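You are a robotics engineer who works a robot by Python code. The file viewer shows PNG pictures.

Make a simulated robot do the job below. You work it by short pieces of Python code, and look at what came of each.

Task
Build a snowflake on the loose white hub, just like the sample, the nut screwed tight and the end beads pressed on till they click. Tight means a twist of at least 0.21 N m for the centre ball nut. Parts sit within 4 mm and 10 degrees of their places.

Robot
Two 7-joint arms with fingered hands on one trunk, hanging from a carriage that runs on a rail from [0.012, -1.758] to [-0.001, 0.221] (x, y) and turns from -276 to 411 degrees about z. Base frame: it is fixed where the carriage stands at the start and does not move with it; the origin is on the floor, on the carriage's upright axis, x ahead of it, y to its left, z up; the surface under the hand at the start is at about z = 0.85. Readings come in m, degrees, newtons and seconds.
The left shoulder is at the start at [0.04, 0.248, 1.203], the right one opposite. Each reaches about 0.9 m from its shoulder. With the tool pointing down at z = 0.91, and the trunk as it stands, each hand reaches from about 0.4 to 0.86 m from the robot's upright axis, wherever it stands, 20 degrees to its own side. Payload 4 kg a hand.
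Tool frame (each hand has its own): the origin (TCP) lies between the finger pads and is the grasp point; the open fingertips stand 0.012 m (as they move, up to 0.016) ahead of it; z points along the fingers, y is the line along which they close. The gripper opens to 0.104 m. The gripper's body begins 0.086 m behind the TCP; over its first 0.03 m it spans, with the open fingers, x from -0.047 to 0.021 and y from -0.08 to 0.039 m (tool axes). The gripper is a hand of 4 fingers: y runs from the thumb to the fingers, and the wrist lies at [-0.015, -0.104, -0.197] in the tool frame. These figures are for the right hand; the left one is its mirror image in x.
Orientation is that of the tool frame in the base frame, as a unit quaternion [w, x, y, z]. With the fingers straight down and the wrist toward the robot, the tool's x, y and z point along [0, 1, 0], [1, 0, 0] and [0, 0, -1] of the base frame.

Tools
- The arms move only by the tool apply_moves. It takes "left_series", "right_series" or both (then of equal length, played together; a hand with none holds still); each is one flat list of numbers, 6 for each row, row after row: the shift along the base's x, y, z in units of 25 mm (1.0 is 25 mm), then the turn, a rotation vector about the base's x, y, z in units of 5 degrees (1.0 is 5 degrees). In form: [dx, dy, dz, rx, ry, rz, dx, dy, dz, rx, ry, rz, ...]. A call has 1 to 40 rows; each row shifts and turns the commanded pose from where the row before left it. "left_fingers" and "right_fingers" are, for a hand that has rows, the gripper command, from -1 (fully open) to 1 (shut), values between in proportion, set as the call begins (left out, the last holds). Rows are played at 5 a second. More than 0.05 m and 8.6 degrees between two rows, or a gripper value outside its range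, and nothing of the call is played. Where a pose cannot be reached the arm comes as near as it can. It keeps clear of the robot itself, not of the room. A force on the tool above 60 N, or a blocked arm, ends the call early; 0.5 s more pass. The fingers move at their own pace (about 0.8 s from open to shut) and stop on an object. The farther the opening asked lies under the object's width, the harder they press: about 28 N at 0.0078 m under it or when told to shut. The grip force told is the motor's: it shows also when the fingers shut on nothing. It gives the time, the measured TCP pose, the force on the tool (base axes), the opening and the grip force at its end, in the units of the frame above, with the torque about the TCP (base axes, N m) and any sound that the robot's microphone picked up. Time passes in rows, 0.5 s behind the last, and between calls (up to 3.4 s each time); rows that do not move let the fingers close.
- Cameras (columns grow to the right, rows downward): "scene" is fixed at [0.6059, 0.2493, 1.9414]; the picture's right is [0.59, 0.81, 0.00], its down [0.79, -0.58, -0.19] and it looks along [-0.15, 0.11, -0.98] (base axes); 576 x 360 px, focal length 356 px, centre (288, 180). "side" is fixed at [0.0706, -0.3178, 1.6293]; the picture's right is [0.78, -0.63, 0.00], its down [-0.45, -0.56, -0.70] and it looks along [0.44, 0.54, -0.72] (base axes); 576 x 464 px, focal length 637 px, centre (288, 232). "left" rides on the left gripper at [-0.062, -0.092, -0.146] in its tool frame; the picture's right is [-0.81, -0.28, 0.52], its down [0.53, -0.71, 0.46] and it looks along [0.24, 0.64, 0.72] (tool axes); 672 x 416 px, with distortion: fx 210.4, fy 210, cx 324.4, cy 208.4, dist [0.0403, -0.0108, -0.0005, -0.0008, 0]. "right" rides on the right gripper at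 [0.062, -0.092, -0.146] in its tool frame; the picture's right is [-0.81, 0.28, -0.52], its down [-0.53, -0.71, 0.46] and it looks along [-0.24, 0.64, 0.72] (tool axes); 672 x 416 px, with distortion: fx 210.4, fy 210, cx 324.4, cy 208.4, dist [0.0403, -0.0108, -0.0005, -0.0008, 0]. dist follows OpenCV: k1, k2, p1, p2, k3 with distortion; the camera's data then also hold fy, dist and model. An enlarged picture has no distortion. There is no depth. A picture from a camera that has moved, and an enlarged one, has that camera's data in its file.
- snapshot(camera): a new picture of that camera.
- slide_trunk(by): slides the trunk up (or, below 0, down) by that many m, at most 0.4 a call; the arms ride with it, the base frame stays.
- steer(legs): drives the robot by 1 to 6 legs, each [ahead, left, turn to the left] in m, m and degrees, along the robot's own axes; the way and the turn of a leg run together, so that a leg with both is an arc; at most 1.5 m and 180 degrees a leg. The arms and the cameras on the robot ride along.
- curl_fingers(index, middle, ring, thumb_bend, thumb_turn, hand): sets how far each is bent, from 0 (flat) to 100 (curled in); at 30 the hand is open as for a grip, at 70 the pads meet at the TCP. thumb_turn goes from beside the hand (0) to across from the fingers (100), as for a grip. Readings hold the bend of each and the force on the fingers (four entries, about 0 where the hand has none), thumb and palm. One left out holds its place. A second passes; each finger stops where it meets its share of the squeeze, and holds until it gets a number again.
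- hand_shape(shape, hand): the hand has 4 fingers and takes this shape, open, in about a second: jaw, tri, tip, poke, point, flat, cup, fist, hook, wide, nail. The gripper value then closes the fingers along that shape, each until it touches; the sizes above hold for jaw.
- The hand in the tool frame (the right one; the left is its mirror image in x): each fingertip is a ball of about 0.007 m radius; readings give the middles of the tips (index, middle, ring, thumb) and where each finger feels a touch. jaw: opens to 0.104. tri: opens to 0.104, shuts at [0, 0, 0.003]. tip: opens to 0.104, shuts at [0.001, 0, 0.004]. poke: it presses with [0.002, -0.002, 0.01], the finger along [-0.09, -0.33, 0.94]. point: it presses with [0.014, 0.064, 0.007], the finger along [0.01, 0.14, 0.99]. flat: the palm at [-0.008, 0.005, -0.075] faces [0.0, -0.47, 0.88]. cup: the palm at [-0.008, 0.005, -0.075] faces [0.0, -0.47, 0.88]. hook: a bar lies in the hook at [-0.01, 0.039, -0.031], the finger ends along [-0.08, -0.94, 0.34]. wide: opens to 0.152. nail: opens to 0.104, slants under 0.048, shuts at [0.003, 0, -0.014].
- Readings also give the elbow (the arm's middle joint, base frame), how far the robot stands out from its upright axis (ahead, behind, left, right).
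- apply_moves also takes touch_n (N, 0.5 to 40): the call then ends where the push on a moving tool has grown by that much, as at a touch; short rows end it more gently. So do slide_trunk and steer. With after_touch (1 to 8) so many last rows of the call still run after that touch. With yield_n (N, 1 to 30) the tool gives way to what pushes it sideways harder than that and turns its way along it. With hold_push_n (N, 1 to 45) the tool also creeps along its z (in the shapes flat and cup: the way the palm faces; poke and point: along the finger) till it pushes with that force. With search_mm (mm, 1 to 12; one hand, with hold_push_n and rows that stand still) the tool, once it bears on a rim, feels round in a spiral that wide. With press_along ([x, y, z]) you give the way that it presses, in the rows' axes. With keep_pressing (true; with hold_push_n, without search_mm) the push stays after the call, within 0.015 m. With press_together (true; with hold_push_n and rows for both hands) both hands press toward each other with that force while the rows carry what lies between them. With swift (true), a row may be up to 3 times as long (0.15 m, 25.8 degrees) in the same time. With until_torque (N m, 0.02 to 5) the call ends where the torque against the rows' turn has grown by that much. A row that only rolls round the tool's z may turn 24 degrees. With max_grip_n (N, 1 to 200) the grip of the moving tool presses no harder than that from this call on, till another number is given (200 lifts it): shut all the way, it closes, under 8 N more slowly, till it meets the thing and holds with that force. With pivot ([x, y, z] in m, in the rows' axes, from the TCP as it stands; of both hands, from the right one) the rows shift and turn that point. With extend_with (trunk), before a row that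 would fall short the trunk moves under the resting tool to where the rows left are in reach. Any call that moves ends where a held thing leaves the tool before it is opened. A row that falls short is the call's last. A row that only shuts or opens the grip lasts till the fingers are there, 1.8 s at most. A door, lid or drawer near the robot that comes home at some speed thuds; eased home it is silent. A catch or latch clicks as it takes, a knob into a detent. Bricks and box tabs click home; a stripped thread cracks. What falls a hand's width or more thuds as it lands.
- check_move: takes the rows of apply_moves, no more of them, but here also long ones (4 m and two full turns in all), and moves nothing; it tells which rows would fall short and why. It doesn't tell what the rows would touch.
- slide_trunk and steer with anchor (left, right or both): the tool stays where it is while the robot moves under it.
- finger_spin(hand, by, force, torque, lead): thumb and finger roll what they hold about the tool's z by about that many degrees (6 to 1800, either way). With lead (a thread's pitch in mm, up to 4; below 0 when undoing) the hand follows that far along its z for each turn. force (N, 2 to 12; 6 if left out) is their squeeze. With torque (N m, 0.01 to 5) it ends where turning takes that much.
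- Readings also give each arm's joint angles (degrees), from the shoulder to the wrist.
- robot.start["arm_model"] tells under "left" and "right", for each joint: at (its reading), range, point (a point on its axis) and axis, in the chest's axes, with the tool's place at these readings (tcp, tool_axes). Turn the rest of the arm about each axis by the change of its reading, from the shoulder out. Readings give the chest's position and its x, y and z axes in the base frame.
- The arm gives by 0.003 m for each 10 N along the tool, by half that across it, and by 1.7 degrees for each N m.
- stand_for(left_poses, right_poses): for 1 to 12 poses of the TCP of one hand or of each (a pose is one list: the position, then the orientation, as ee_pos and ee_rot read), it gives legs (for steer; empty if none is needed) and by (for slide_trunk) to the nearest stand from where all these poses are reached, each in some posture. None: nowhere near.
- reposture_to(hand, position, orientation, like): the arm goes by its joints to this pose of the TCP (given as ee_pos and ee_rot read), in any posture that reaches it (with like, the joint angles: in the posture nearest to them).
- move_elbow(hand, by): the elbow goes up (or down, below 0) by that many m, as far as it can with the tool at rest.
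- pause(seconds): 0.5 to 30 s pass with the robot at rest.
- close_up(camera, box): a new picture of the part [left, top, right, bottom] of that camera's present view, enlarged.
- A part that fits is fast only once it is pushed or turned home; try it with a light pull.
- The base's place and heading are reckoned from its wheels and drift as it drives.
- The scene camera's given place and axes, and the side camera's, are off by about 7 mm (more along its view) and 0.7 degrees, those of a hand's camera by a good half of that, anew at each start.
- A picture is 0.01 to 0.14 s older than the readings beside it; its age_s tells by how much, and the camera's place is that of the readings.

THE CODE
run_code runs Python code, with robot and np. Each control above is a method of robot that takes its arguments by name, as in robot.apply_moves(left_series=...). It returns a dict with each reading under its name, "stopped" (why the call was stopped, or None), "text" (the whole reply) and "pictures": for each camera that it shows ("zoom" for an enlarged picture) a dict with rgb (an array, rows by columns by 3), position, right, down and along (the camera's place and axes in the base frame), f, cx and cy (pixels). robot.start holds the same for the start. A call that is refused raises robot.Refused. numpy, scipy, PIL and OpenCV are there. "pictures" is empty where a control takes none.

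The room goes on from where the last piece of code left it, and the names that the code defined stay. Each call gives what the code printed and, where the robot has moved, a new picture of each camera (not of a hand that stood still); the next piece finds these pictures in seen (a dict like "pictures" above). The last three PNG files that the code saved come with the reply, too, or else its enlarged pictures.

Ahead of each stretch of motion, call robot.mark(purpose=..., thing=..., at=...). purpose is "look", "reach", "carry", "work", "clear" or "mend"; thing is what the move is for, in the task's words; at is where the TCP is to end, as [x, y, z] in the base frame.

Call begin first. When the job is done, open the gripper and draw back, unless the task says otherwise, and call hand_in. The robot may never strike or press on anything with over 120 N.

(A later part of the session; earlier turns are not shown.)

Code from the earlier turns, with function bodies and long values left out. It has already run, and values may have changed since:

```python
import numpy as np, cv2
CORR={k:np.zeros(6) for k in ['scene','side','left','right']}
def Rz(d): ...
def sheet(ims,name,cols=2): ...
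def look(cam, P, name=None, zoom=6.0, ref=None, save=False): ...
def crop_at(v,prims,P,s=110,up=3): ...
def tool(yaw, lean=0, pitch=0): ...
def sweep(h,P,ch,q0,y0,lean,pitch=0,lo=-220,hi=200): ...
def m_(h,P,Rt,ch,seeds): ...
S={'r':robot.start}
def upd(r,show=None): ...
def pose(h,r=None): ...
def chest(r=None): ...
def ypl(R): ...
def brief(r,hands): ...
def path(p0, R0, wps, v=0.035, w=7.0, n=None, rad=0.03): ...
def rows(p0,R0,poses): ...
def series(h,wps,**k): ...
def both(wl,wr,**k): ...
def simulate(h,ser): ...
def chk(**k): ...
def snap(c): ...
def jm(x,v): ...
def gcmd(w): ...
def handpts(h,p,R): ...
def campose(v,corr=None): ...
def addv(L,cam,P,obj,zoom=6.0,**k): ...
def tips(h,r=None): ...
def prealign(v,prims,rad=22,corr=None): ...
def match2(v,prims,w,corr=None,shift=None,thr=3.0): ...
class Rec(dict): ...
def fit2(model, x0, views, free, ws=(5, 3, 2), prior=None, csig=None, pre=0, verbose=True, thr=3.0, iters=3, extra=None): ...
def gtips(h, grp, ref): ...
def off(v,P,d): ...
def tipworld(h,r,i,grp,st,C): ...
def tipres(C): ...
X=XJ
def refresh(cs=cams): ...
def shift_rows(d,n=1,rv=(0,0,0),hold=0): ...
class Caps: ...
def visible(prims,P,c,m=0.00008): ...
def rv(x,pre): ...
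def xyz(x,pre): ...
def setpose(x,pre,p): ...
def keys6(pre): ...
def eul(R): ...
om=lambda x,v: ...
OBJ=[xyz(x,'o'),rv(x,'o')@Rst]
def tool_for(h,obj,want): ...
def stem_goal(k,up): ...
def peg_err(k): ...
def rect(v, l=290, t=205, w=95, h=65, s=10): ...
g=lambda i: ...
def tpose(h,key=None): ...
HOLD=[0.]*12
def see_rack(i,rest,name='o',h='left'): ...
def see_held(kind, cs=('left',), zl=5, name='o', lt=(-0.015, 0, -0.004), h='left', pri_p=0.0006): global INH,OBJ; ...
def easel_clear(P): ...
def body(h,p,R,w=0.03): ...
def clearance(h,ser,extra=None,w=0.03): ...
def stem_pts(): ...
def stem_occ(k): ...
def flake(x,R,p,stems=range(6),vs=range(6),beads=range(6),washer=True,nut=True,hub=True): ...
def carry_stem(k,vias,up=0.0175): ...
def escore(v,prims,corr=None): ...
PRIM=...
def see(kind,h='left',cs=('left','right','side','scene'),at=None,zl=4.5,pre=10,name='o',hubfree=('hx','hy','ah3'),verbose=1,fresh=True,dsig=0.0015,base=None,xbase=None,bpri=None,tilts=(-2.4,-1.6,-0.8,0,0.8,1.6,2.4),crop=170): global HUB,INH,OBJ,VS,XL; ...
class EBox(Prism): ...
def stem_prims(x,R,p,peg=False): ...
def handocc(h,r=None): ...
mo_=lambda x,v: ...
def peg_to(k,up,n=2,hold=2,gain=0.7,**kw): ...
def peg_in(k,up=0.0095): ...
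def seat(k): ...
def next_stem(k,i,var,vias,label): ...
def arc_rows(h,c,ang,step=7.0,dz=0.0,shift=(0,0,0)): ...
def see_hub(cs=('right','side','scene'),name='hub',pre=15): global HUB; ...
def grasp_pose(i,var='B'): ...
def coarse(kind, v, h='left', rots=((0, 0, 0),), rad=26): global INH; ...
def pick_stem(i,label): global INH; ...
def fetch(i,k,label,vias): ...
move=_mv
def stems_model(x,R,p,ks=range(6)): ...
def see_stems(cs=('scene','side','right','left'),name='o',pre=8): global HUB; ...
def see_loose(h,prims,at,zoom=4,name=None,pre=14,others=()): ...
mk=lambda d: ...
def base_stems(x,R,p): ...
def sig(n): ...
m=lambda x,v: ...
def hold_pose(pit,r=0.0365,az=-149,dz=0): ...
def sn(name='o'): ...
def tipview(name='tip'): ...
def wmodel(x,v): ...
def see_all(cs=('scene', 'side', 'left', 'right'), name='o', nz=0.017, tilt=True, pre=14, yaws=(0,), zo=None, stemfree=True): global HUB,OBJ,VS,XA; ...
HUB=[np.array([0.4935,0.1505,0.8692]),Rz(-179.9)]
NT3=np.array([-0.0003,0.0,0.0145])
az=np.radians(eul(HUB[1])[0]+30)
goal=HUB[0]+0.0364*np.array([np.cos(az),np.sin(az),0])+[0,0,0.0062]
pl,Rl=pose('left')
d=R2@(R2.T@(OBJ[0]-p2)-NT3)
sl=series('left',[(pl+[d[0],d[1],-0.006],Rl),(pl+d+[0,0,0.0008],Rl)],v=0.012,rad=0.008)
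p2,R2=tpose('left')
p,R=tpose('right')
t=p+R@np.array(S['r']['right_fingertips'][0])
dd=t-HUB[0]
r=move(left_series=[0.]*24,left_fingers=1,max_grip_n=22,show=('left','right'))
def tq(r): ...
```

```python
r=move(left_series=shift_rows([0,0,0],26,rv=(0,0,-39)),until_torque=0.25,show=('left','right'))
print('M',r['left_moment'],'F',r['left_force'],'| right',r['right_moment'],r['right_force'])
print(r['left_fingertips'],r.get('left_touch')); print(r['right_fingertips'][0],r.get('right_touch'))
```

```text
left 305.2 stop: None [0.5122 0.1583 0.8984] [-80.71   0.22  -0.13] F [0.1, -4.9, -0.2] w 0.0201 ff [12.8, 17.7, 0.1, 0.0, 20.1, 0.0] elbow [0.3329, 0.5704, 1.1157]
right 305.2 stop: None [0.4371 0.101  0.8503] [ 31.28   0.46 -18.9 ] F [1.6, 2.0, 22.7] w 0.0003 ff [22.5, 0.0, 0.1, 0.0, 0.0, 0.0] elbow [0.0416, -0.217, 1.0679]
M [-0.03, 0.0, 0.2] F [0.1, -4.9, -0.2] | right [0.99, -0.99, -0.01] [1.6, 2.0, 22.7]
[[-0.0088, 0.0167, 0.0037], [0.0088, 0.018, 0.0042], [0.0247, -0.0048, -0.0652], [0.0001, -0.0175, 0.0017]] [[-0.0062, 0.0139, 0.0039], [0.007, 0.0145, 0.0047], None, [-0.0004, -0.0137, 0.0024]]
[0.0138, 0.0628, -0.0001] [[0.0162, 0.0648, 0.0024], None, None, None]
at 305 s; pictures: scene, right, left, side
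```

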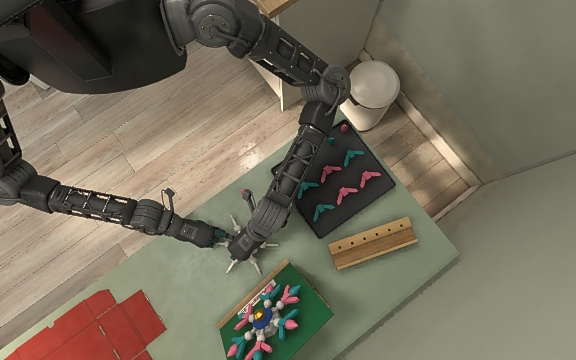

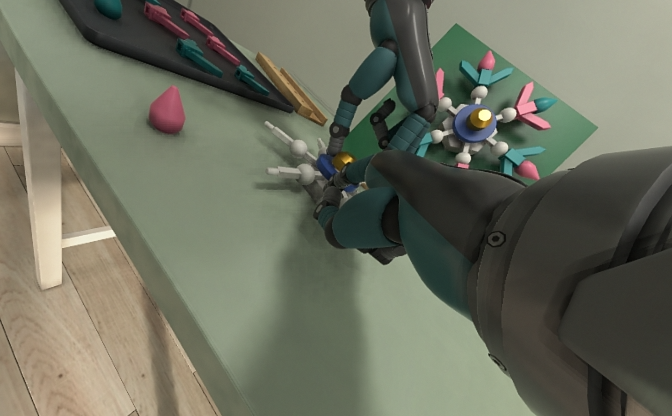

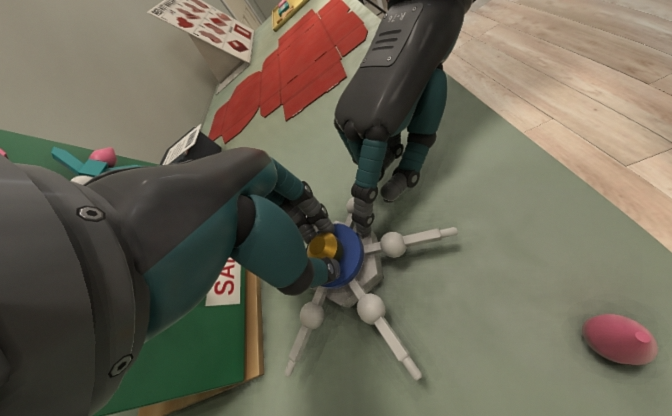

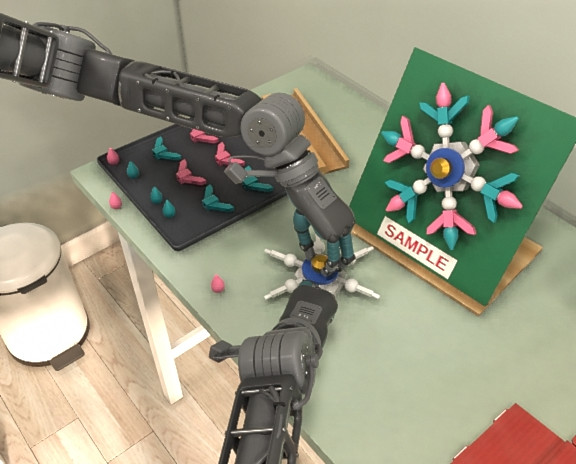

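```python
for i in range(3):
    r=robot.pause(0.5); upd(r); print(r['t'],r['left_moment'],r.get('left_mean force'),r.get('right_mean force'),r['left_finger forces'])
see_all(nz=0.0148,tilt=False,stemfree=False,yaws=(0,-4,-8))
p2,R2=tpose('left'); print('nut in left tool',R2.T@(OBJ[0]-p2),ypl(R2))
p,R=tpose('right'); t=p+R@np.array(S['r']['right_fingertips'][0]); dd=t-HUB[0]
print('tip r %.4f az %.1f h %.4f'%(np.hypot(dd[0],dd[1]),np.degrees(np.arctan2(dd[1],dd[0])),dd[2]))
print(S['r']['left_joint angles'],[l for l in S['r']['text'].split('\n') if 'allow' in l])
```

```text
Traceback (most recent call last):
  File "code116", line 3, in <module>
    r=robot.pause(0.5); upd(r); print(r['t'],r['left_moment'],r.get('left_mean force'),r.get('right_mean force'),r['left_finger forces'])
TypeError: Robot.__getattr__.<locals>.call() takes 0 positional arguments but 1 was given
at 305 s; pictures: none, as the robot has not moved
```

```python
for i in range(2):
    r=robot.pause(seconds=0.5); upd(r); print(r['t'],r['left_moment'],r.get('left_mean force'),r.get('right_mean force'),r['left_finger forces'])
see_all(nz=0.0148,tilt=False,stemfree=False,yaws=(0,-4,-8))
p2,R2=tpose('left'); print('nut in left tool',R2.T@(OBJ[0]-p2),ypl(R2))
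p,R=tpose('right'); t=p+R@np.array(S['r']['right_fingertips'][0]); dd=t-HUB[0]
print('tip r %.4f az %.1f h %.4f'%(np.hypot(dd[0],dd[1]),np.degrees(np.arctan2(dd[1],dd[0])),dd[2]))
print(S['r']['left_joint angles'],[l for l in S['r']['text'].split('\n') if 'allow' in l])
```

```text
305.7 [-0.03, 0.02, 0.16] [0.11, -4.18, -0.03] [1.09, 2.07, 22.85] [12.6, 17.6, 0.0, 0.1, 20.4, 0.1]
306.2 [-0.05, 0.0, 0.19] [0.03, -4.01, 0.19] [0.96, 1.95, 22.82] [12.5, 17.8, 0.0, 0.0, 20.5, 0.0]
  hub [0.5133 0.1585 0.8692] [170.94   0.     0.  ] normal [0. 0. 1.] 
  washer [0.46 0.11 6.9 ] nut [ 0.    0.12 14.81] 
  yaw [-0.1  0.6 -1.4 -1.6  1.   1.9] droop [ 0.1  0.7 -0.7 -0.3 -0.1 -0.5] lift mm [ 0.3  0.9 -0.2 -0.2  0.  -0.3]
nut in left tool [0.0002 0.     0.0142] [-80.58   0.35  -0.21]
tip r 0.0354 az -156.1 h 0.0026
[21.9, 48.4, -41.8, 105.9, 62.5, -54.3, -21.1] []
at 306 s; pictures: scene, side, o.png
```

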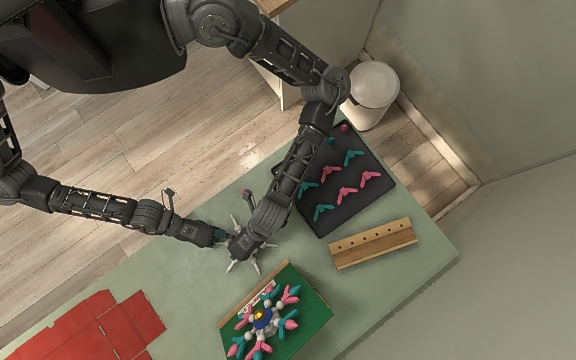

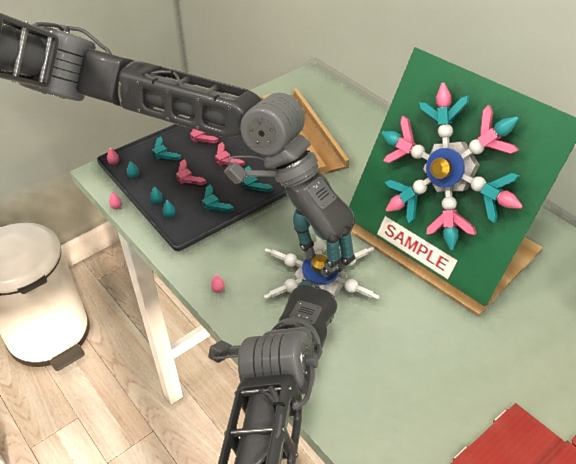

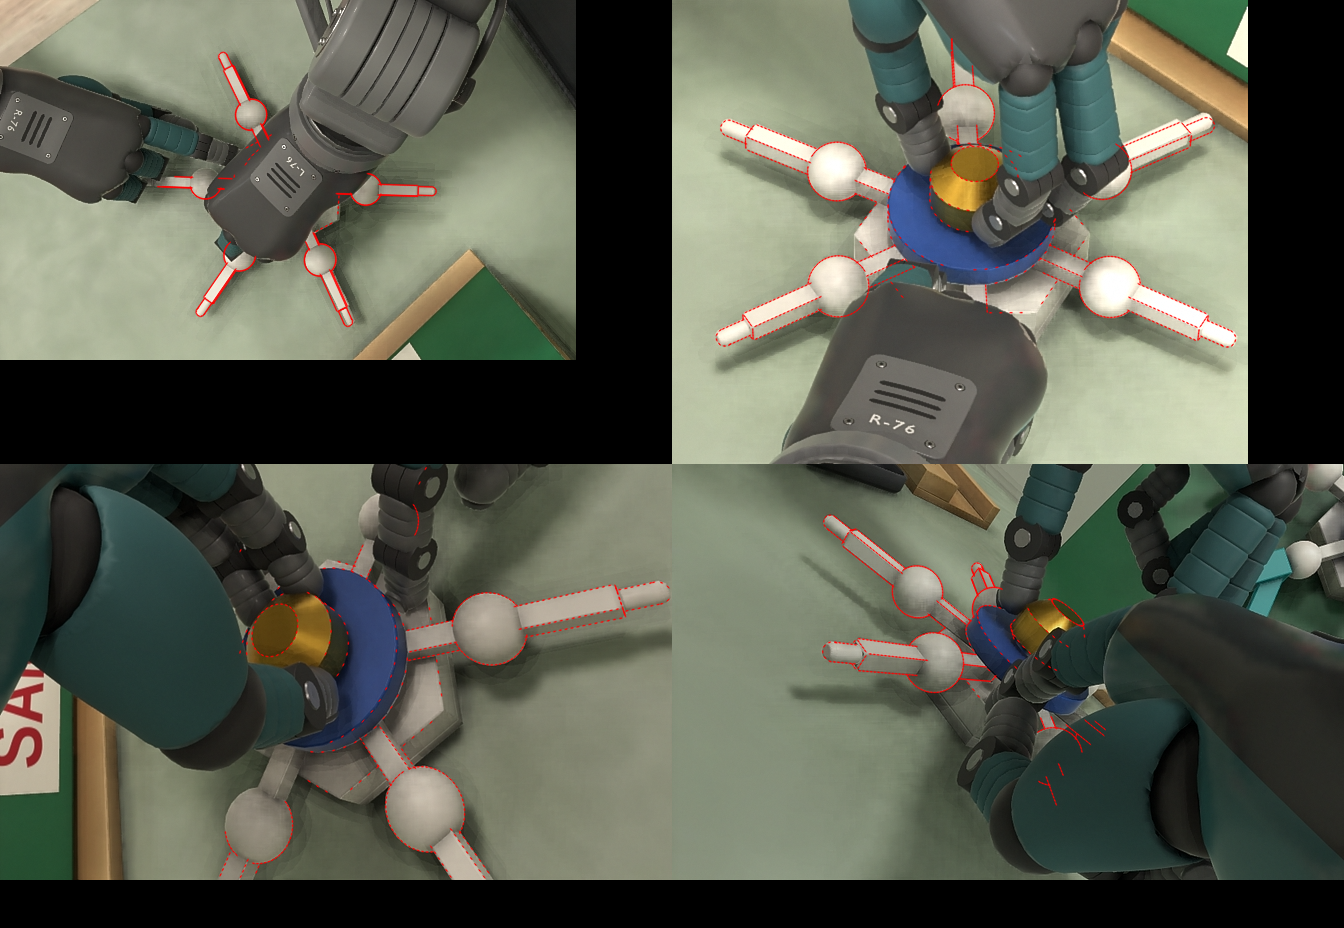

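```python
ser=shift_rows([0,0,0],12,rv=(0,0,-24))
res=robot.check_move(left_series=ser); print(res['text'][:200])
if res['text'].startswith('every row'):
    r=move(left_series=ser,until_torque=0.13,show=('left','right'))
    print('M',r['left_moment'],'F',r['left_force'],'| right',r['right_moment'],r['right_force'])
    print(r['left_fingertips'],r.get('left_touch')); print(r['right_fingertips'][0],r.get('right_touch'))
    for i in range(2):
        r=robot.pause(seconds=0.5); upd(r); print(r['t'],r['left_moment'],r.get('left_mean force'),r.get('right_mean force'),r['left_finger forces'])
    see_all(nz=0.0148,tilt=False,stemfree=False,yaws=(0,-4,-8))
```

```text
every row is in reach
left fingertips at the last pose, as now bent (base frame): [[0.499, 0.147, 0.894], [0.516, 0.142, 0.894], [0.538, 0.159, 0.963], [0.517, 0.179, 0.896]]
left 310.6 stop: None [0.5128 0.1591 0.8982] [-104.82    0.14   -0.21] F [0.3, -4.9, 0.3] w 0.0201 ff [9.8, 15.6, 0.1, 0.0, 19.9, 0.1] elbow [0.3553, 0.5496, 1.1193]
right 310.6 stop: None [0.4372 0.102  0.8509] [ 31.64   0.71 -18.72] F [1.3, 3.3, 23.1] w 0.0958 ff [22.6, 0.0, 0.0, 0.0, 0.1, 0.0] elbow [0.0382, -0.2177, 1.0702]
M [-0.09, 0.0, 0.29] F [0.3, -4.9, 0.3] | right [0.97, -0.96, 0.07] [1.3, 3.3, 23.1]
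[[-0.0085, 0.0171, 0.0046], [0.0085, 0.0197, 0.0042], [0.0247, -0.0048, -0.0652], [-0.0007, -0.0181, 0.0033]] [[-0.0063, 0.0125, 0.0041], [0.0076, 0.0149, 0.0042], None, [0.0009, -0.0134, 0.0026]]
[0.0138, 0.0628, -0.0001] [[0.0159, 0.0637, 0.0025], None, None, None]
311.1 [-0.02, 0.0, 0.28] [-0.57, -6.16, -0.29] [0.66, 3.28, 22.16] [9.9, 15.3, 0.0, 0.0, 19.6, 0.0]
311.6 [-0.03, -0.01, 0.27] [-0.38, -5.83, -0.02] [1.18, 3.97, 22.87] [9.9, 15.4, 0.0, 0.0, 19.8, 0.1]
  hub [0.5139 0.1569 0.8692] [166.27   0.     0.  ] normal [0. 0. 1.] 
  washer [0.5  0.09 7.  ] nut [ 0.    0.14 14.79] 
  yaw [-0.1  0.6 -1.4 -1.6  1.   1.9] droop [ 0.1  0.7 -0.7 -0.3 -0.1 -0.5] lift mm [ 0.3  0.9 -0.2 -0.2  0.  -0.3]
at 312 s; pictures: scene, right, left, side, o.png
```

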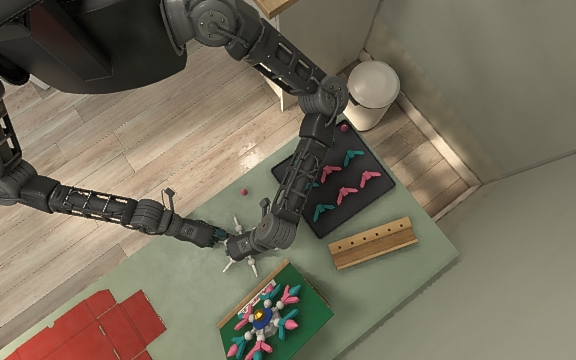

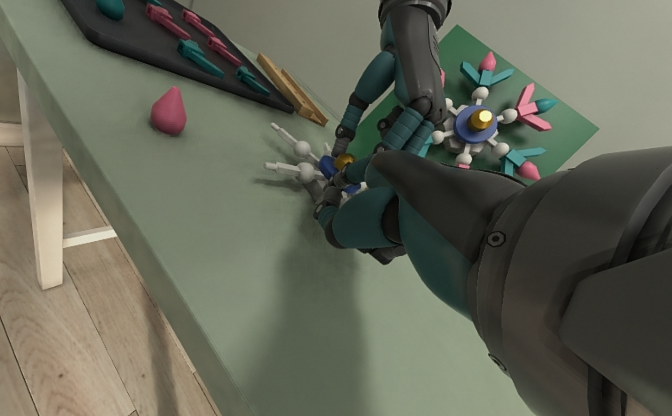

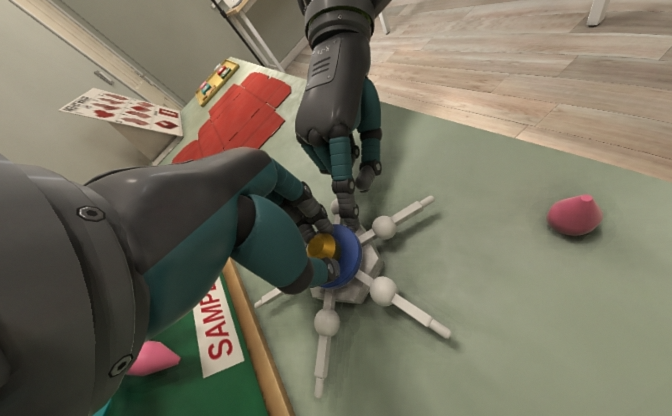

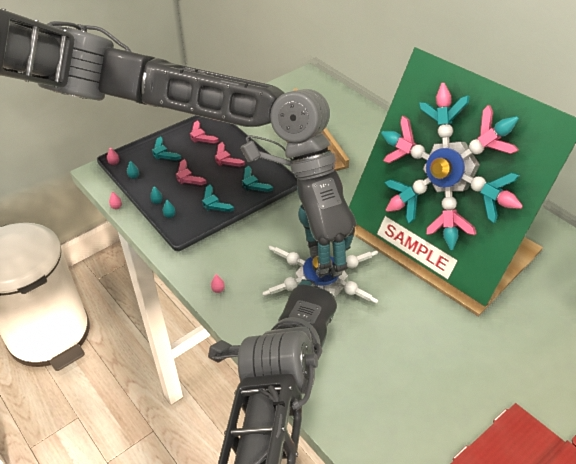

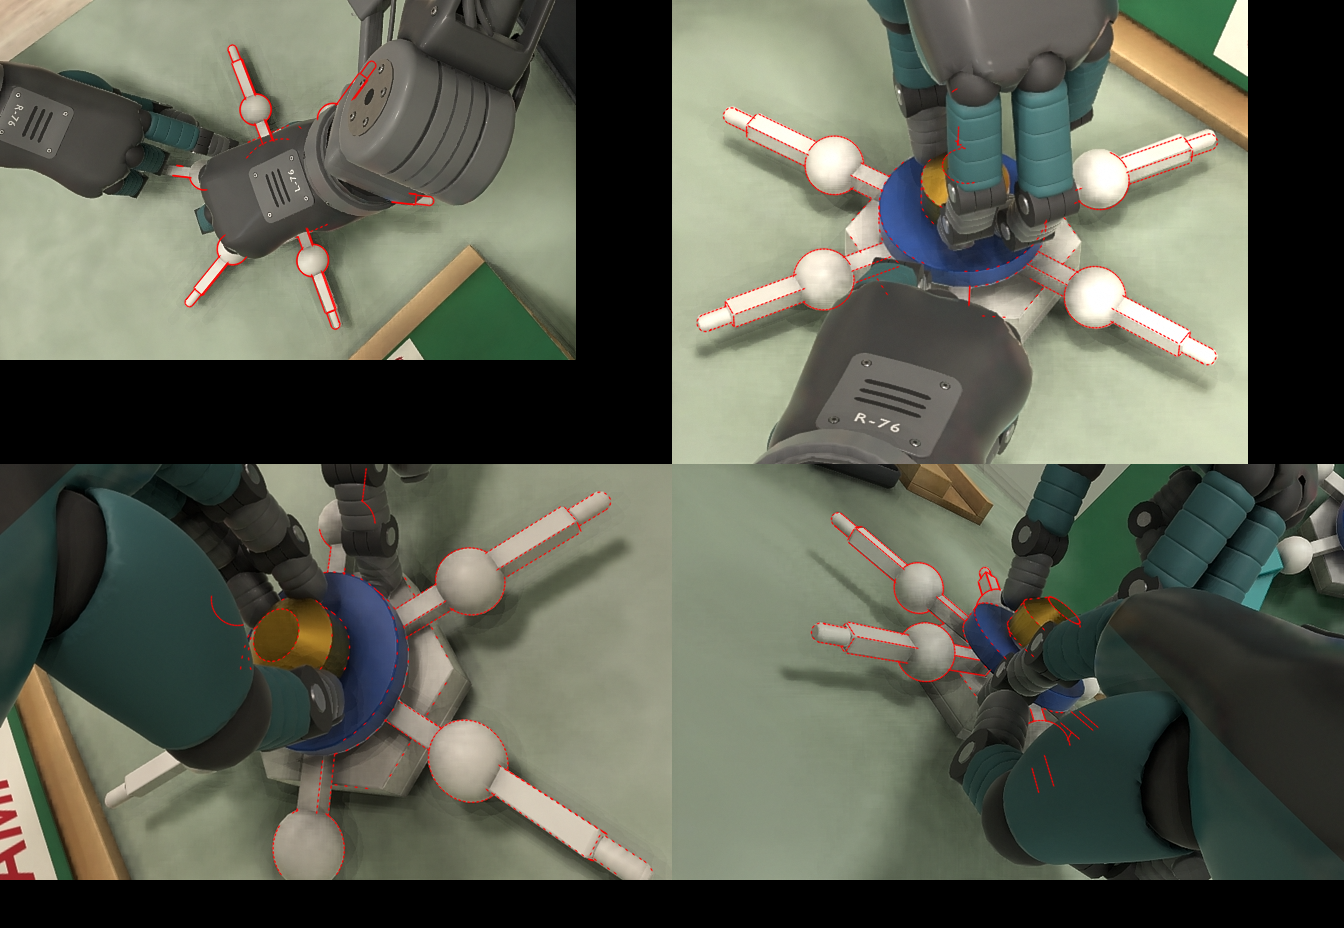

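```python
HT=np.array([0.476,0.146,0.8692]); PHI=60.
VP={0:(0.5600,0.4064),1:(0.4751,0.4086),2:(0.562,0.496),3:(0.4775,0.4983),4:(0.5646,0.5858),5:(0.480,0.588)}
BP={0:(0.3785,0.2466,0.8512),1:(0.406,0.434,0.8555),2:(0.407,0.478,0.8555),3:(0.346,0.517,0.8512),4:(0.409,0.566,0.8555),5:(0.400,0.625,0.8555)}
SG=0.029
WG=np.array([X['w0']+SG*np.cos(np.radians(X['aw'])),SG*np.sin(np.radians(X['aw'])),0])
def longrows(h,poses):
    p,R=pose(h); return rows(p,R,poses)
def vpick(i,lean=0): return np.array([*VP[i],0.868])+Rz(-1.36)@WG, tool(-1.36+X['aw']-90,lean)
def vplace(phi,r,lean=0): return HT+Rz(phi)@(WG+[r,0,0.0035+0.005]), tool(phi+X['aw']-90,lean)
def bpick(i,yaw,lean=45): return np.array(BP[i])+[0,0,0.015], tool(yaw,lean)
def bplace(phi,r,lean=-45): return HT+Rz(phi)@np.array([r+0.015,0,0.0065]), tool(phi-90,lean)
up=lambda P,d=0.05:(P[0]+[0,0,d],P[1])
print(tool(0,45)[:,2],tool(0,-45)[:,2])
def tryseq(name,seq):
    res=robot.check_move(left_series=longrows('left',seq)); t=res['text'].split('\n')
    print(name,'->',' | '.join(l for l in t if 'fingertips' not in l)[:600])
    return res
st=[up(pose('left'))]
for i in range(6):
    res=tryseq('V%d'%i,st+[up(vpick(i)),vpick(i),up(vpick(i)),vplace(PHI,0.12),vplace(PHI,0.075)])
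print([k for k in res])
base=st+[up(vpick(1)),vplace(PHI,0.075),up(vplace(PHI,0.075))]
for i in (0,1,3,5):
    for yaw in (-90,-60,-30,0):
        tryseq('B%d yaw %d'%(i,yaw),base+[up(bpick(i,yaw)),bpick(i,yaw),up(bpick(i,yaw)),bplace(PHI,0.11),bplace(PHI,0.088),bplace(PHI+30,0.088),bplace(PHI+60,0.088)])
```

```text
[ 0.      0.7071 -0.7071] [ 0.     -0.7071 -0.7071]
V0 -> every row is in reach
V1 -> every row is in reach
V2 -> every row is in reach
V3 -> every row is in reach
V4 -> every row is in reach
V5 -> every row is in reach
['stopped', 'text', 'every row is in reach', 'left fingertips at the last pose, as now bent (base frame)', 'pictures']
B0 yaw -90 -> every row is in reach
B0 yaw -60 -> every row is in reach
B0 yaw -30 -> every row is in reach
B0 yaw 0 -> every row is in reach
B1 yaw -90 -> every row is in reach
B1 yaw -60 -> every row is in reach
B1 yaw -30 -> every row is in reach
B1 yaw 0 -> every row is in reach
B3 yaw -90 -> left hand would fall short: row 11 (row 11: the arm would meet the robot's body; short by 0.02 m and 12.0 degrees; another posture of the arm reaches the last pose; with extend_with the robot looks for a place from which the rows are in reach)
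B3 yaw -60 -> left hand would fall short: row 5 (row 5: joint 4 at its end (1 is at the shoulder); short by 0.155 m and 43.0 degrees; another posture of the arm reaches the last pose; with extend_with the robot looks for a place from which the rows are in reach)
B3 yaw -30 -> left hand would fall short: row 5, 7, 8 (row 5: joint 4 at its end (1 is at the shoulder); short by 0.12 m and 25.0 degrees; another posture of the arm reaches the last pose; with extend_with the robot looks for a place from which the rows are in reach)
B3 yaw 0 -> left hand would fall short: row 8 (row 8: joint 4 at its end (1 is at the shoulder); short by 0.298 m and 86.0 degrees; another posture of the arm reaches the last pose; with extend_with the robot looks for a place from which the rows are in reach)
B5 yaw -90 -> left hand would fall short: row 11 (row 11: the arm would meet the robot's body; short by 0.005 m and 3.0 degrees; another posture of the arm reaches the last pose; with extend_with the robot looks for a place from which the rows are in reach)
B5 yaw -60 -> every row is in reach
B5 yaw -30 -> every row is in reach
B5 yaw 0 -> every row is in reach
at 312 s; pictures: scene, side
```

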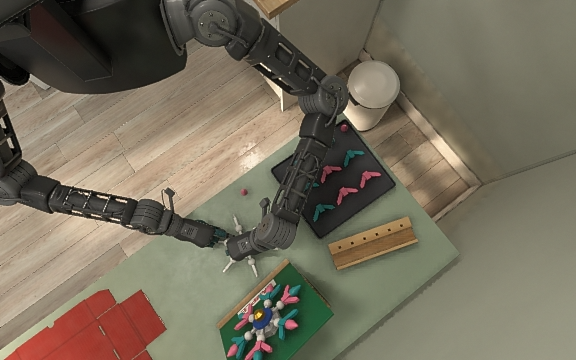

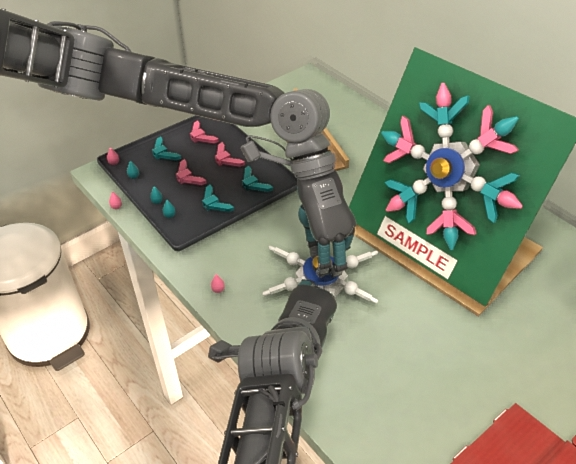

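```python
PHI=57.
PT=np.array([0.014,0.0632,0.0003])
HY=43.
def hpose(c,dz=0.,out=0.,r=0.0245):
    R=tool(HY,0,-13); tip=c+Rz(PHI+180)@[r,0,0]+Rz(HY+180)@[out,0,0]+[0,0,0.0149+0.0062+dz]
    return tip-R@PT,R
pc=np.array([0.4305,0.0972,0.837]); Rc=tool(31,0,-15.2)
pw_,Rw_=hpose(HT,dz=0.014,out=0.035)
n=14
sr=rows(pc,Rc,path(pc,Rc,[(pc+[0.002,0.001,0.046],Rc),(pw_,Rw_)],v=0.018,rad=0.012))
print(len(sr)//6,pw_)
pl,Rl=pose('left'); dh=HT-HUB[0]; dh[2]=0
sl=[0.]*6*5+series('left',[(pl+dh,Rz(12.5)@Rl)],v=0.009)
print(len(sl)//6)
N=max(len(sl),len(sr)); sl+=[0.]*(N-len(sl)); sr+=[0.]*(N-len(sr))
res=robot.check_move(left_series=sl,right_series=sr); print(res['text'][:400])
```

```text
8 [0.4015 0.0493 0.8904]
11
every row is in reach
left fingertips at the last pose, as now bent (base frame): [[0.466, 0.134, 0.894], [0.483, 0.131, 0.894], [0.5, 0.154, 0.963], [0.475, 0.168, 0.895]]
right fingertips at the last pose, as now bent (base frame): [[0.437, 0.101, 0.901], [0.394, 0.028, 0.941], [0.402, 0.015, 0.946], [0.406, 0.077, 0.92]]
at 312 s; pictures: scene, side
```

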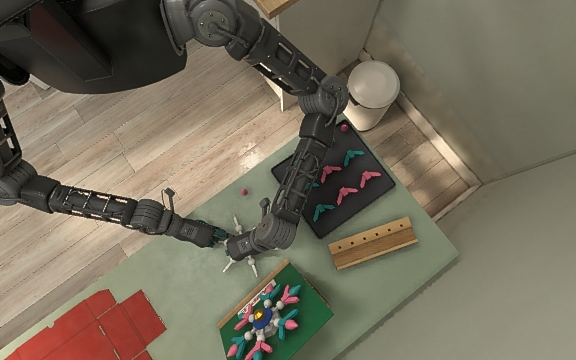

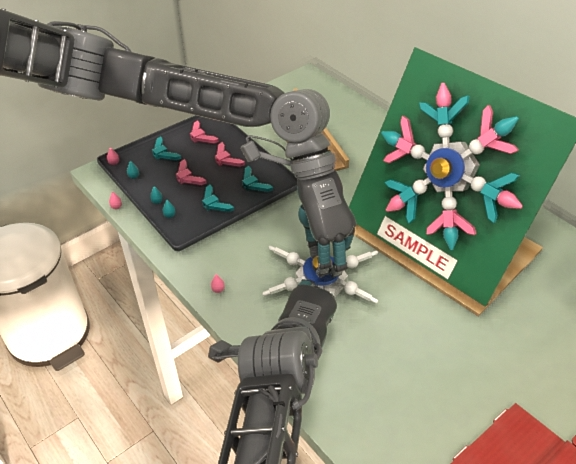

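```python
robot.mark(purpose='carry',thing='hub',at=list(pl+dh))
r=move(left_series=sl+HOLD,right_series=sr+HOLD)
print(r['left_moment'])
HUB=[HT.copy(),Rz(177.)]
see_all(nz=0.0148,tilt=True,stemfree=True,yaws=(0,-3,3))
```

```text
left 314.2 stop: None [0.4723 0.1494 0.8989] [-92.75   0.23   0.01] F [1.03, -0.16, 2.36] w 0.0175 ff [10.9, 15.5, 0.0, 0.1, 19.5, 0.1] elbow [0.3339, 0.5682, 1.1165]
right 314.2 stop: None [0.4015 0.0482 0.887 ] [ 42.86   0.03 -13.28] F [-0.63, 0.24, -0.59] w 0.0 ff [0.0, 0.0, 0.0, 0.1, 0.1, 0.0] elbow [0.0437, -0.2885, 1.1416]
[-0.04, 0.0, -0.02]
  hub [0.4769 0.1491 0.8694] [175.22   0.16  -0.16] normal [-0.0031 -0.0026  1.    ] 
  washer [ 0.37 -0.07  6.91] nut [-0.21 -0.1  14.62] 
  yaw [-0.   1.2 -0.8  0.2  1.1  1.8] droop [-0.5  0.2 -1.  -0.7 -0.8 -0.5] lift mm [-0.   0.4 -0.5 -0.8 -1.  -0.3]
at 314 s; pictures: scene, right, left, side, o.png
```

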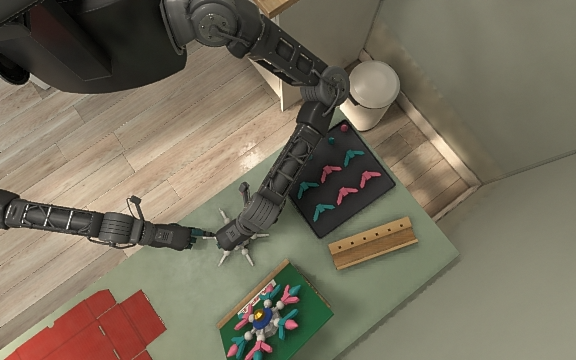

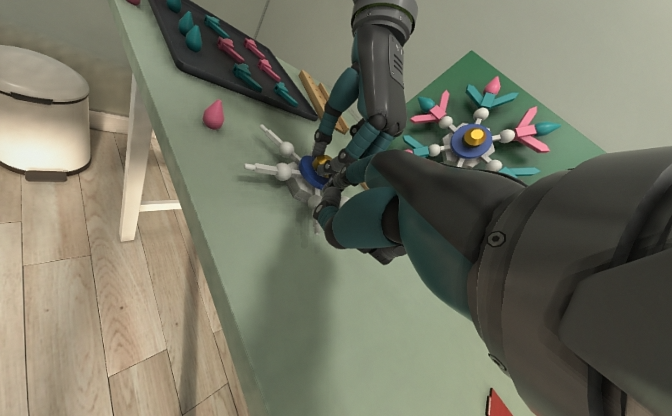

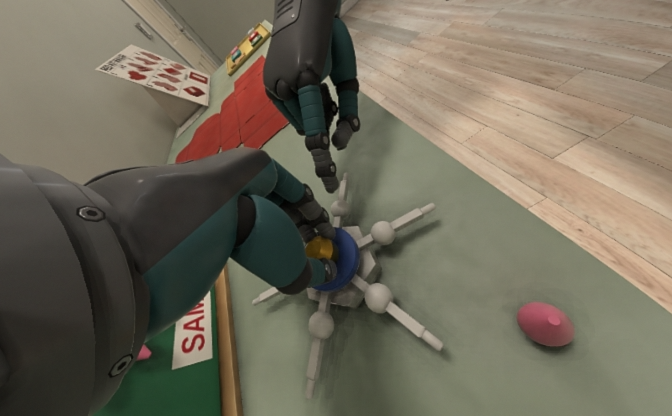

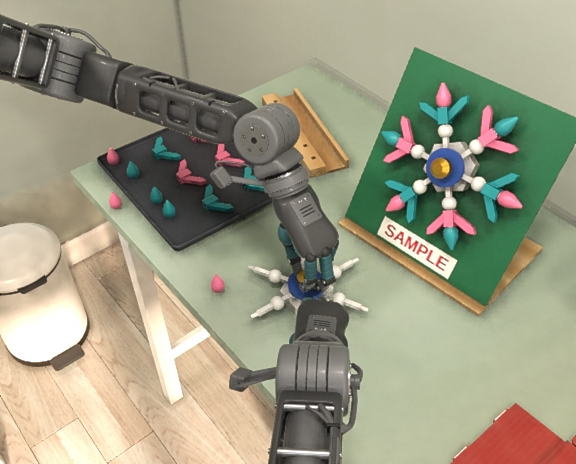

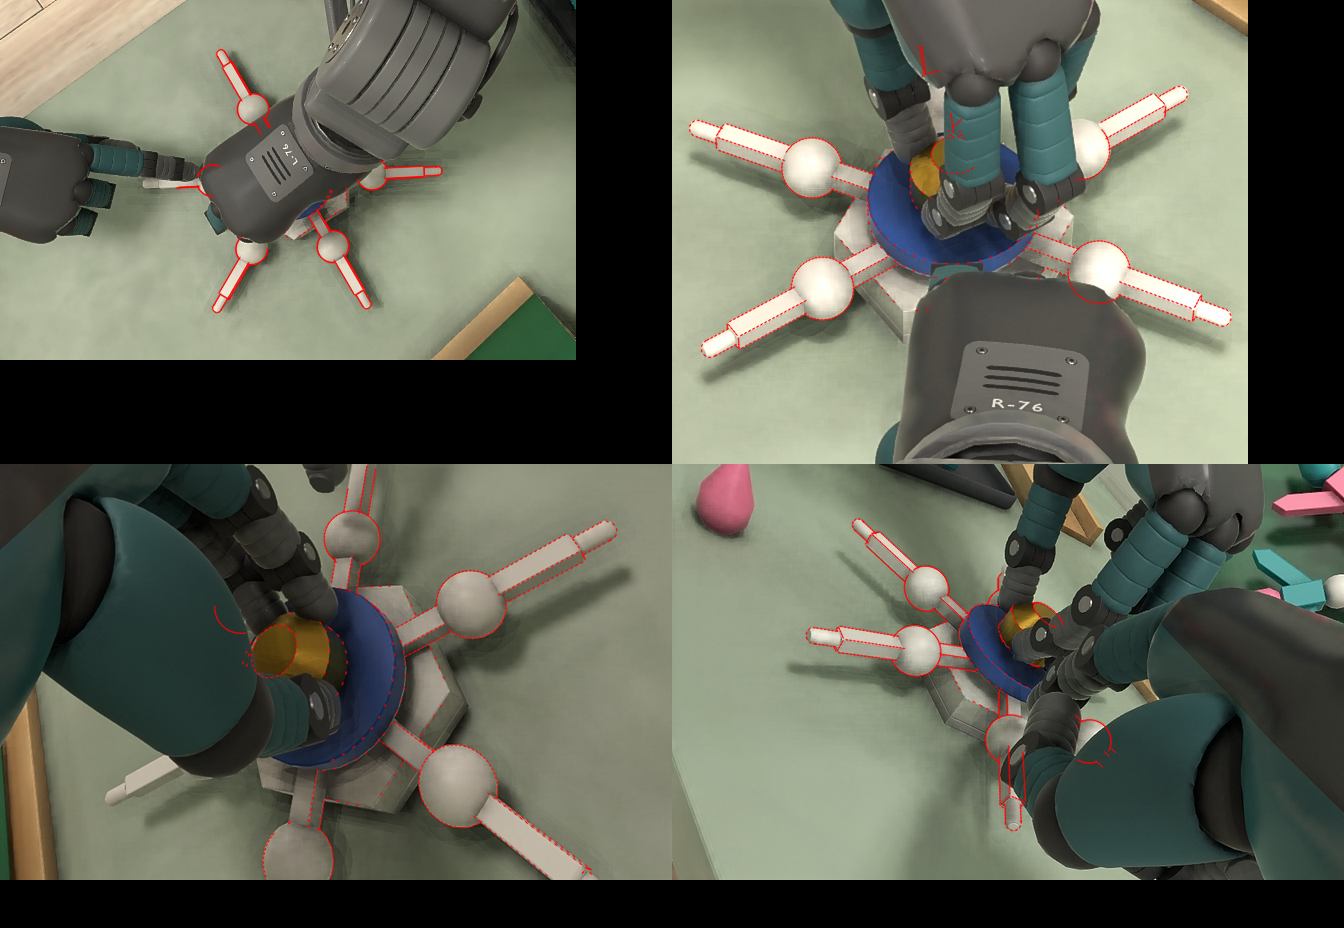

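```python
def rtip():
    p,R=tpose('right'); t=p+R@np.array(S['r']['right_fingertips'][0]); dd=t-HUB[0]
    print('  holder tip r %.4f az %.1f h %.4f'%(np.hypot(dd[0],dd[1]),np.degrees(np.arctan2(dd[1],dd[0])),dd[2])); return t
t=rtip()
pl,Rl=pose('left'); pv,Rv=vpick(1)
sl=HOLD[:6]+series('left',[(pl+[0,0,0.045],Rl),(pl*0.5+pv*0.5+[0,0,0.06],tool(-66)),(pv+[0,0,0.04],Rv)],v=0.035,rad=0.025)
pr,Rr=pose('right'); pt_,Rt_=tpose('right')
ph,Rh=hpose(HUB[0],dz=0.004,r=0.025); ph=ph+(pr-pt_)
sr=[0.]*6*6+series('right',[(ph+[0,0,0.006]+Rz(HY+180)@[0.008,0,0],Rh),(ph,Rh)],v=0.012,rad=0.008)
N=max(len(sl),len(sr)); sl+=[0.]*(N-len(sl)); sr+=[0.]*(N-len(sr)); print(N//6)
clearance('left',sl,w=0.046)
robot.mark(purpose='reach',thing='teal V branch',at=list(pv))
r=move(left_series=sl+HOLD,right_series=sr+HOLD,left_fingers=gcmd(0.046))
r=robot.hand_shape(shape='tip',hand='left'); upd(r)
see_all(cs=('scene','side','right'),nz=0.0148,tilt=False,stemfree=True); rtip()
```

```text
holder tip r 0.0637 az -130.6 h 0.0327
12
 easel clearance min 0.125 (row 0 of 12); hand body above table 0.066
left 318.7 stop: None [0.4901 0.4325 0.9062] [-40.71  -0.27   0.5 ] F [-0.03, -0.1, -0.06] w 0.047 ff [0.0, 0.1, 0.0, 0.0, 0.1, 0.0] elbow [0.2813, 0.6968, 1.365]
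right 318.7 stop: None [0.4262 0.0748 0.8808] [ 43.26  -0.05 -12.91] F [0.13, -0.09, -0.08] w 0.0 ff [0.0, 0.1, 0.0, 0.1, 0.1, 0.1] elbow [0.0733, -0.2634, 1.132]
  hub [0.4768 0.1491 0.8692] [175.52   0.     0.  ] normal [0. 0. 1.] 
  washer [0.54 0.12 6.99] nut [-0.26 -0.17 14.64] 
  yaw [-0.5  0.7 -1.1 -0.2  0.6  1.3] droop [-0.2 -0.2 -1.1 -1.2 -1.  -0.5] lift mm [ 0.2  0.1 -0.6 -0.6 -0.4 -0.2]
  holder tip r 0.0282 az -126.4 h 0.0260
at 323 s; pictures: scene, right, left, side, o.png
```

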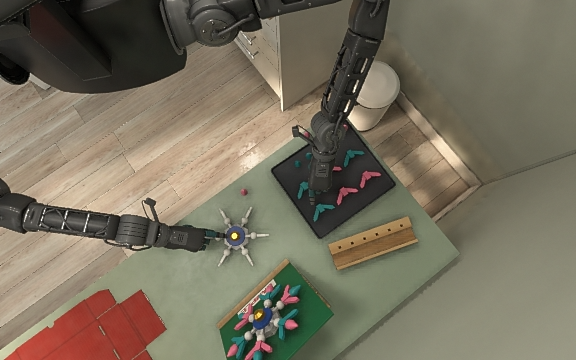

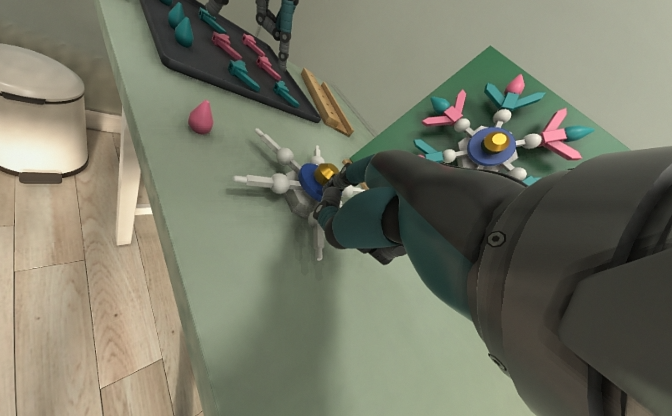

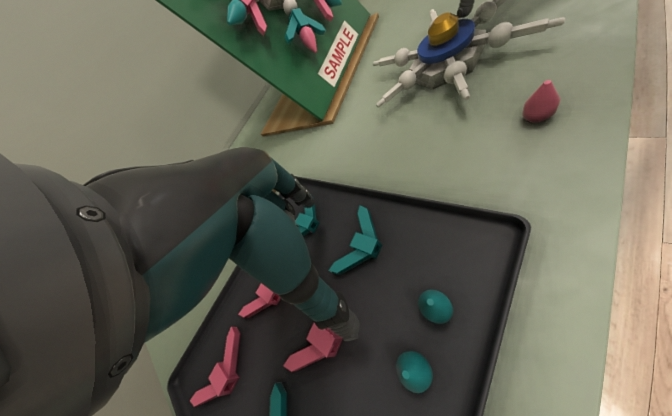

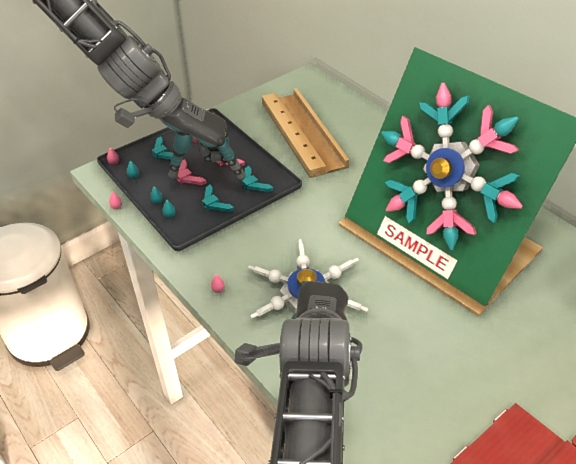

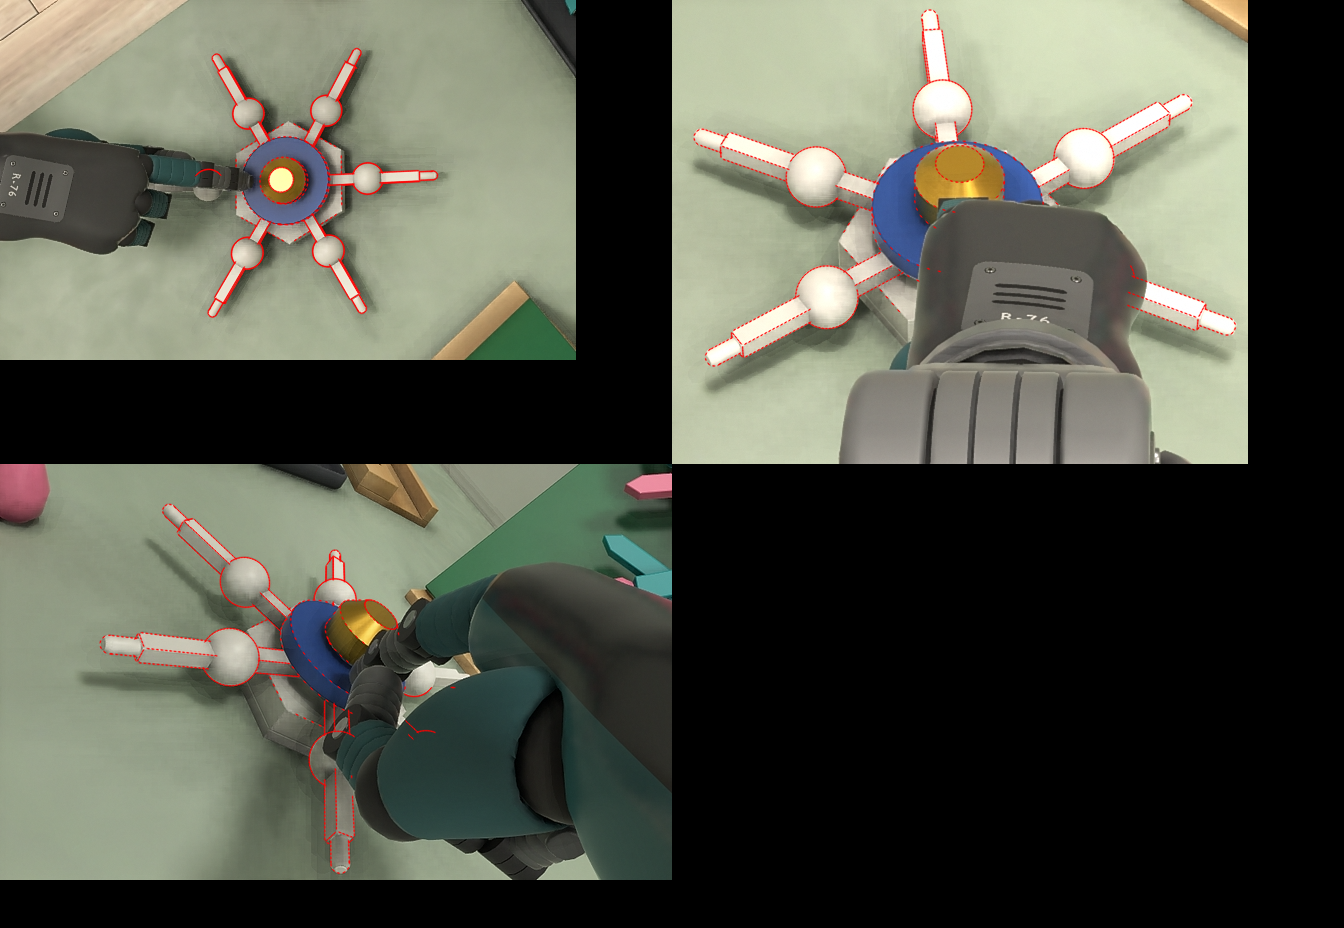

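```python
t=rtip(); goal=HUB[0]+Rz(PHI+180)@[0.0238,0,0]; d=goal-t; d[2]=0
robot.mark(purpose='work',thing='hub',at=list(pose('right')[0]+d+[0,0,-0.008]))
r=move(right_series=shift_rows(d,1,hold=6),hold_push_n=15,press_along=[0,0,-1],keep_pressing=True)
print(r['right_fingertips'][0],r.get('right_touch'))
def see_part(kind,p0,yaw=0.,cs=('left','side','scene'),zl=4,name='o',pre=14,zfree=False,lt=None):
    # a part lying on the tray or table: fixed cameras give its place, the hand camera the tool's error
    global PART,VS
    p0=np.array(p0,float); at=p0+(np.array([0.008,0,0]) if kind=='v' else np.array([0,0,0.016])) if lt is None else lt
    refresh(cs); VS=[look(c,at,zoom=zl if c=='left' else 6) for c in cs]; occ=handocc('left'); cs_={}
    for v in VS:
        v['grp']='t'+v['cam']; CORR.pop(v['grp'],None); cs_[v['grp']]=np.array([.0008]*3+[.003]*3) if v['cam'] in('left','right') else np.array([.00015]*3+[.0001]*3)
        if v['cam']=='left': v['wmul']=1.2
    x=dict(X); setpose(x,'o',p0); m=lambda x,v: PRIM[kind](x,rv(x,'o')@Rz(yaw),xyz(x,'o'))+occ
    fr=['ox','oy']+(['ao3'] if kind=='v' else [])+(['oz'] if zfree else [])
    x,c_=fit2(m,x,VS,fr,ws=(7,5,3,2),pre=pre,csig=cs_,prior={'ox':(p0[0],0.002),'oy':(p0[1],0.002)},verbose=1); CORR.update(c_)
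    PART=[xyz(x,'o'),rv(x,'o')@Rz(yaw)]; p,R=tpose('left')
    print('  part',PART[0],eul(PART[1])[0],'tool err',p-pose('left')[0])
    if name: sheet([crop_at(v,m(x,v),at,s=170,up=2) for v in VS],name)
VZ=0.8555+X['vh']/2
see_part('v',[*VP[1],VZ],-1.36,zfree=True)
```

```text
holder tip r 0.0282 az -126.4 h 0.0260
right 326.3 stop: None [0.4326 0.0795 0.8672] [ 43.45   0.13 -14.83] F [-1.52, -1.52, 9.38] w 0.0 ff [12.1, 0.0, 0.0, 0.0, 0.0, 0.0] elbow [0.0746, -0.2587, 1.1254]
[0.0142, 0.0685, -0.0014] [[0.0141, 0.0672, 0.0021], None, None, None]
 views: le:121/0.25 si:113/0.32 sc:102/0.26
  ox=475.10(0.15), oy=408.56(0.20), ao3=-0.03(0.11), oz=863.07(0.31)
  part [0.4751 0.4086 0.8631] -1.39 tool err [ 0.0005 -0.0008 -0.0001]
at 330 s; pictures: scene, right, side, o.png
```

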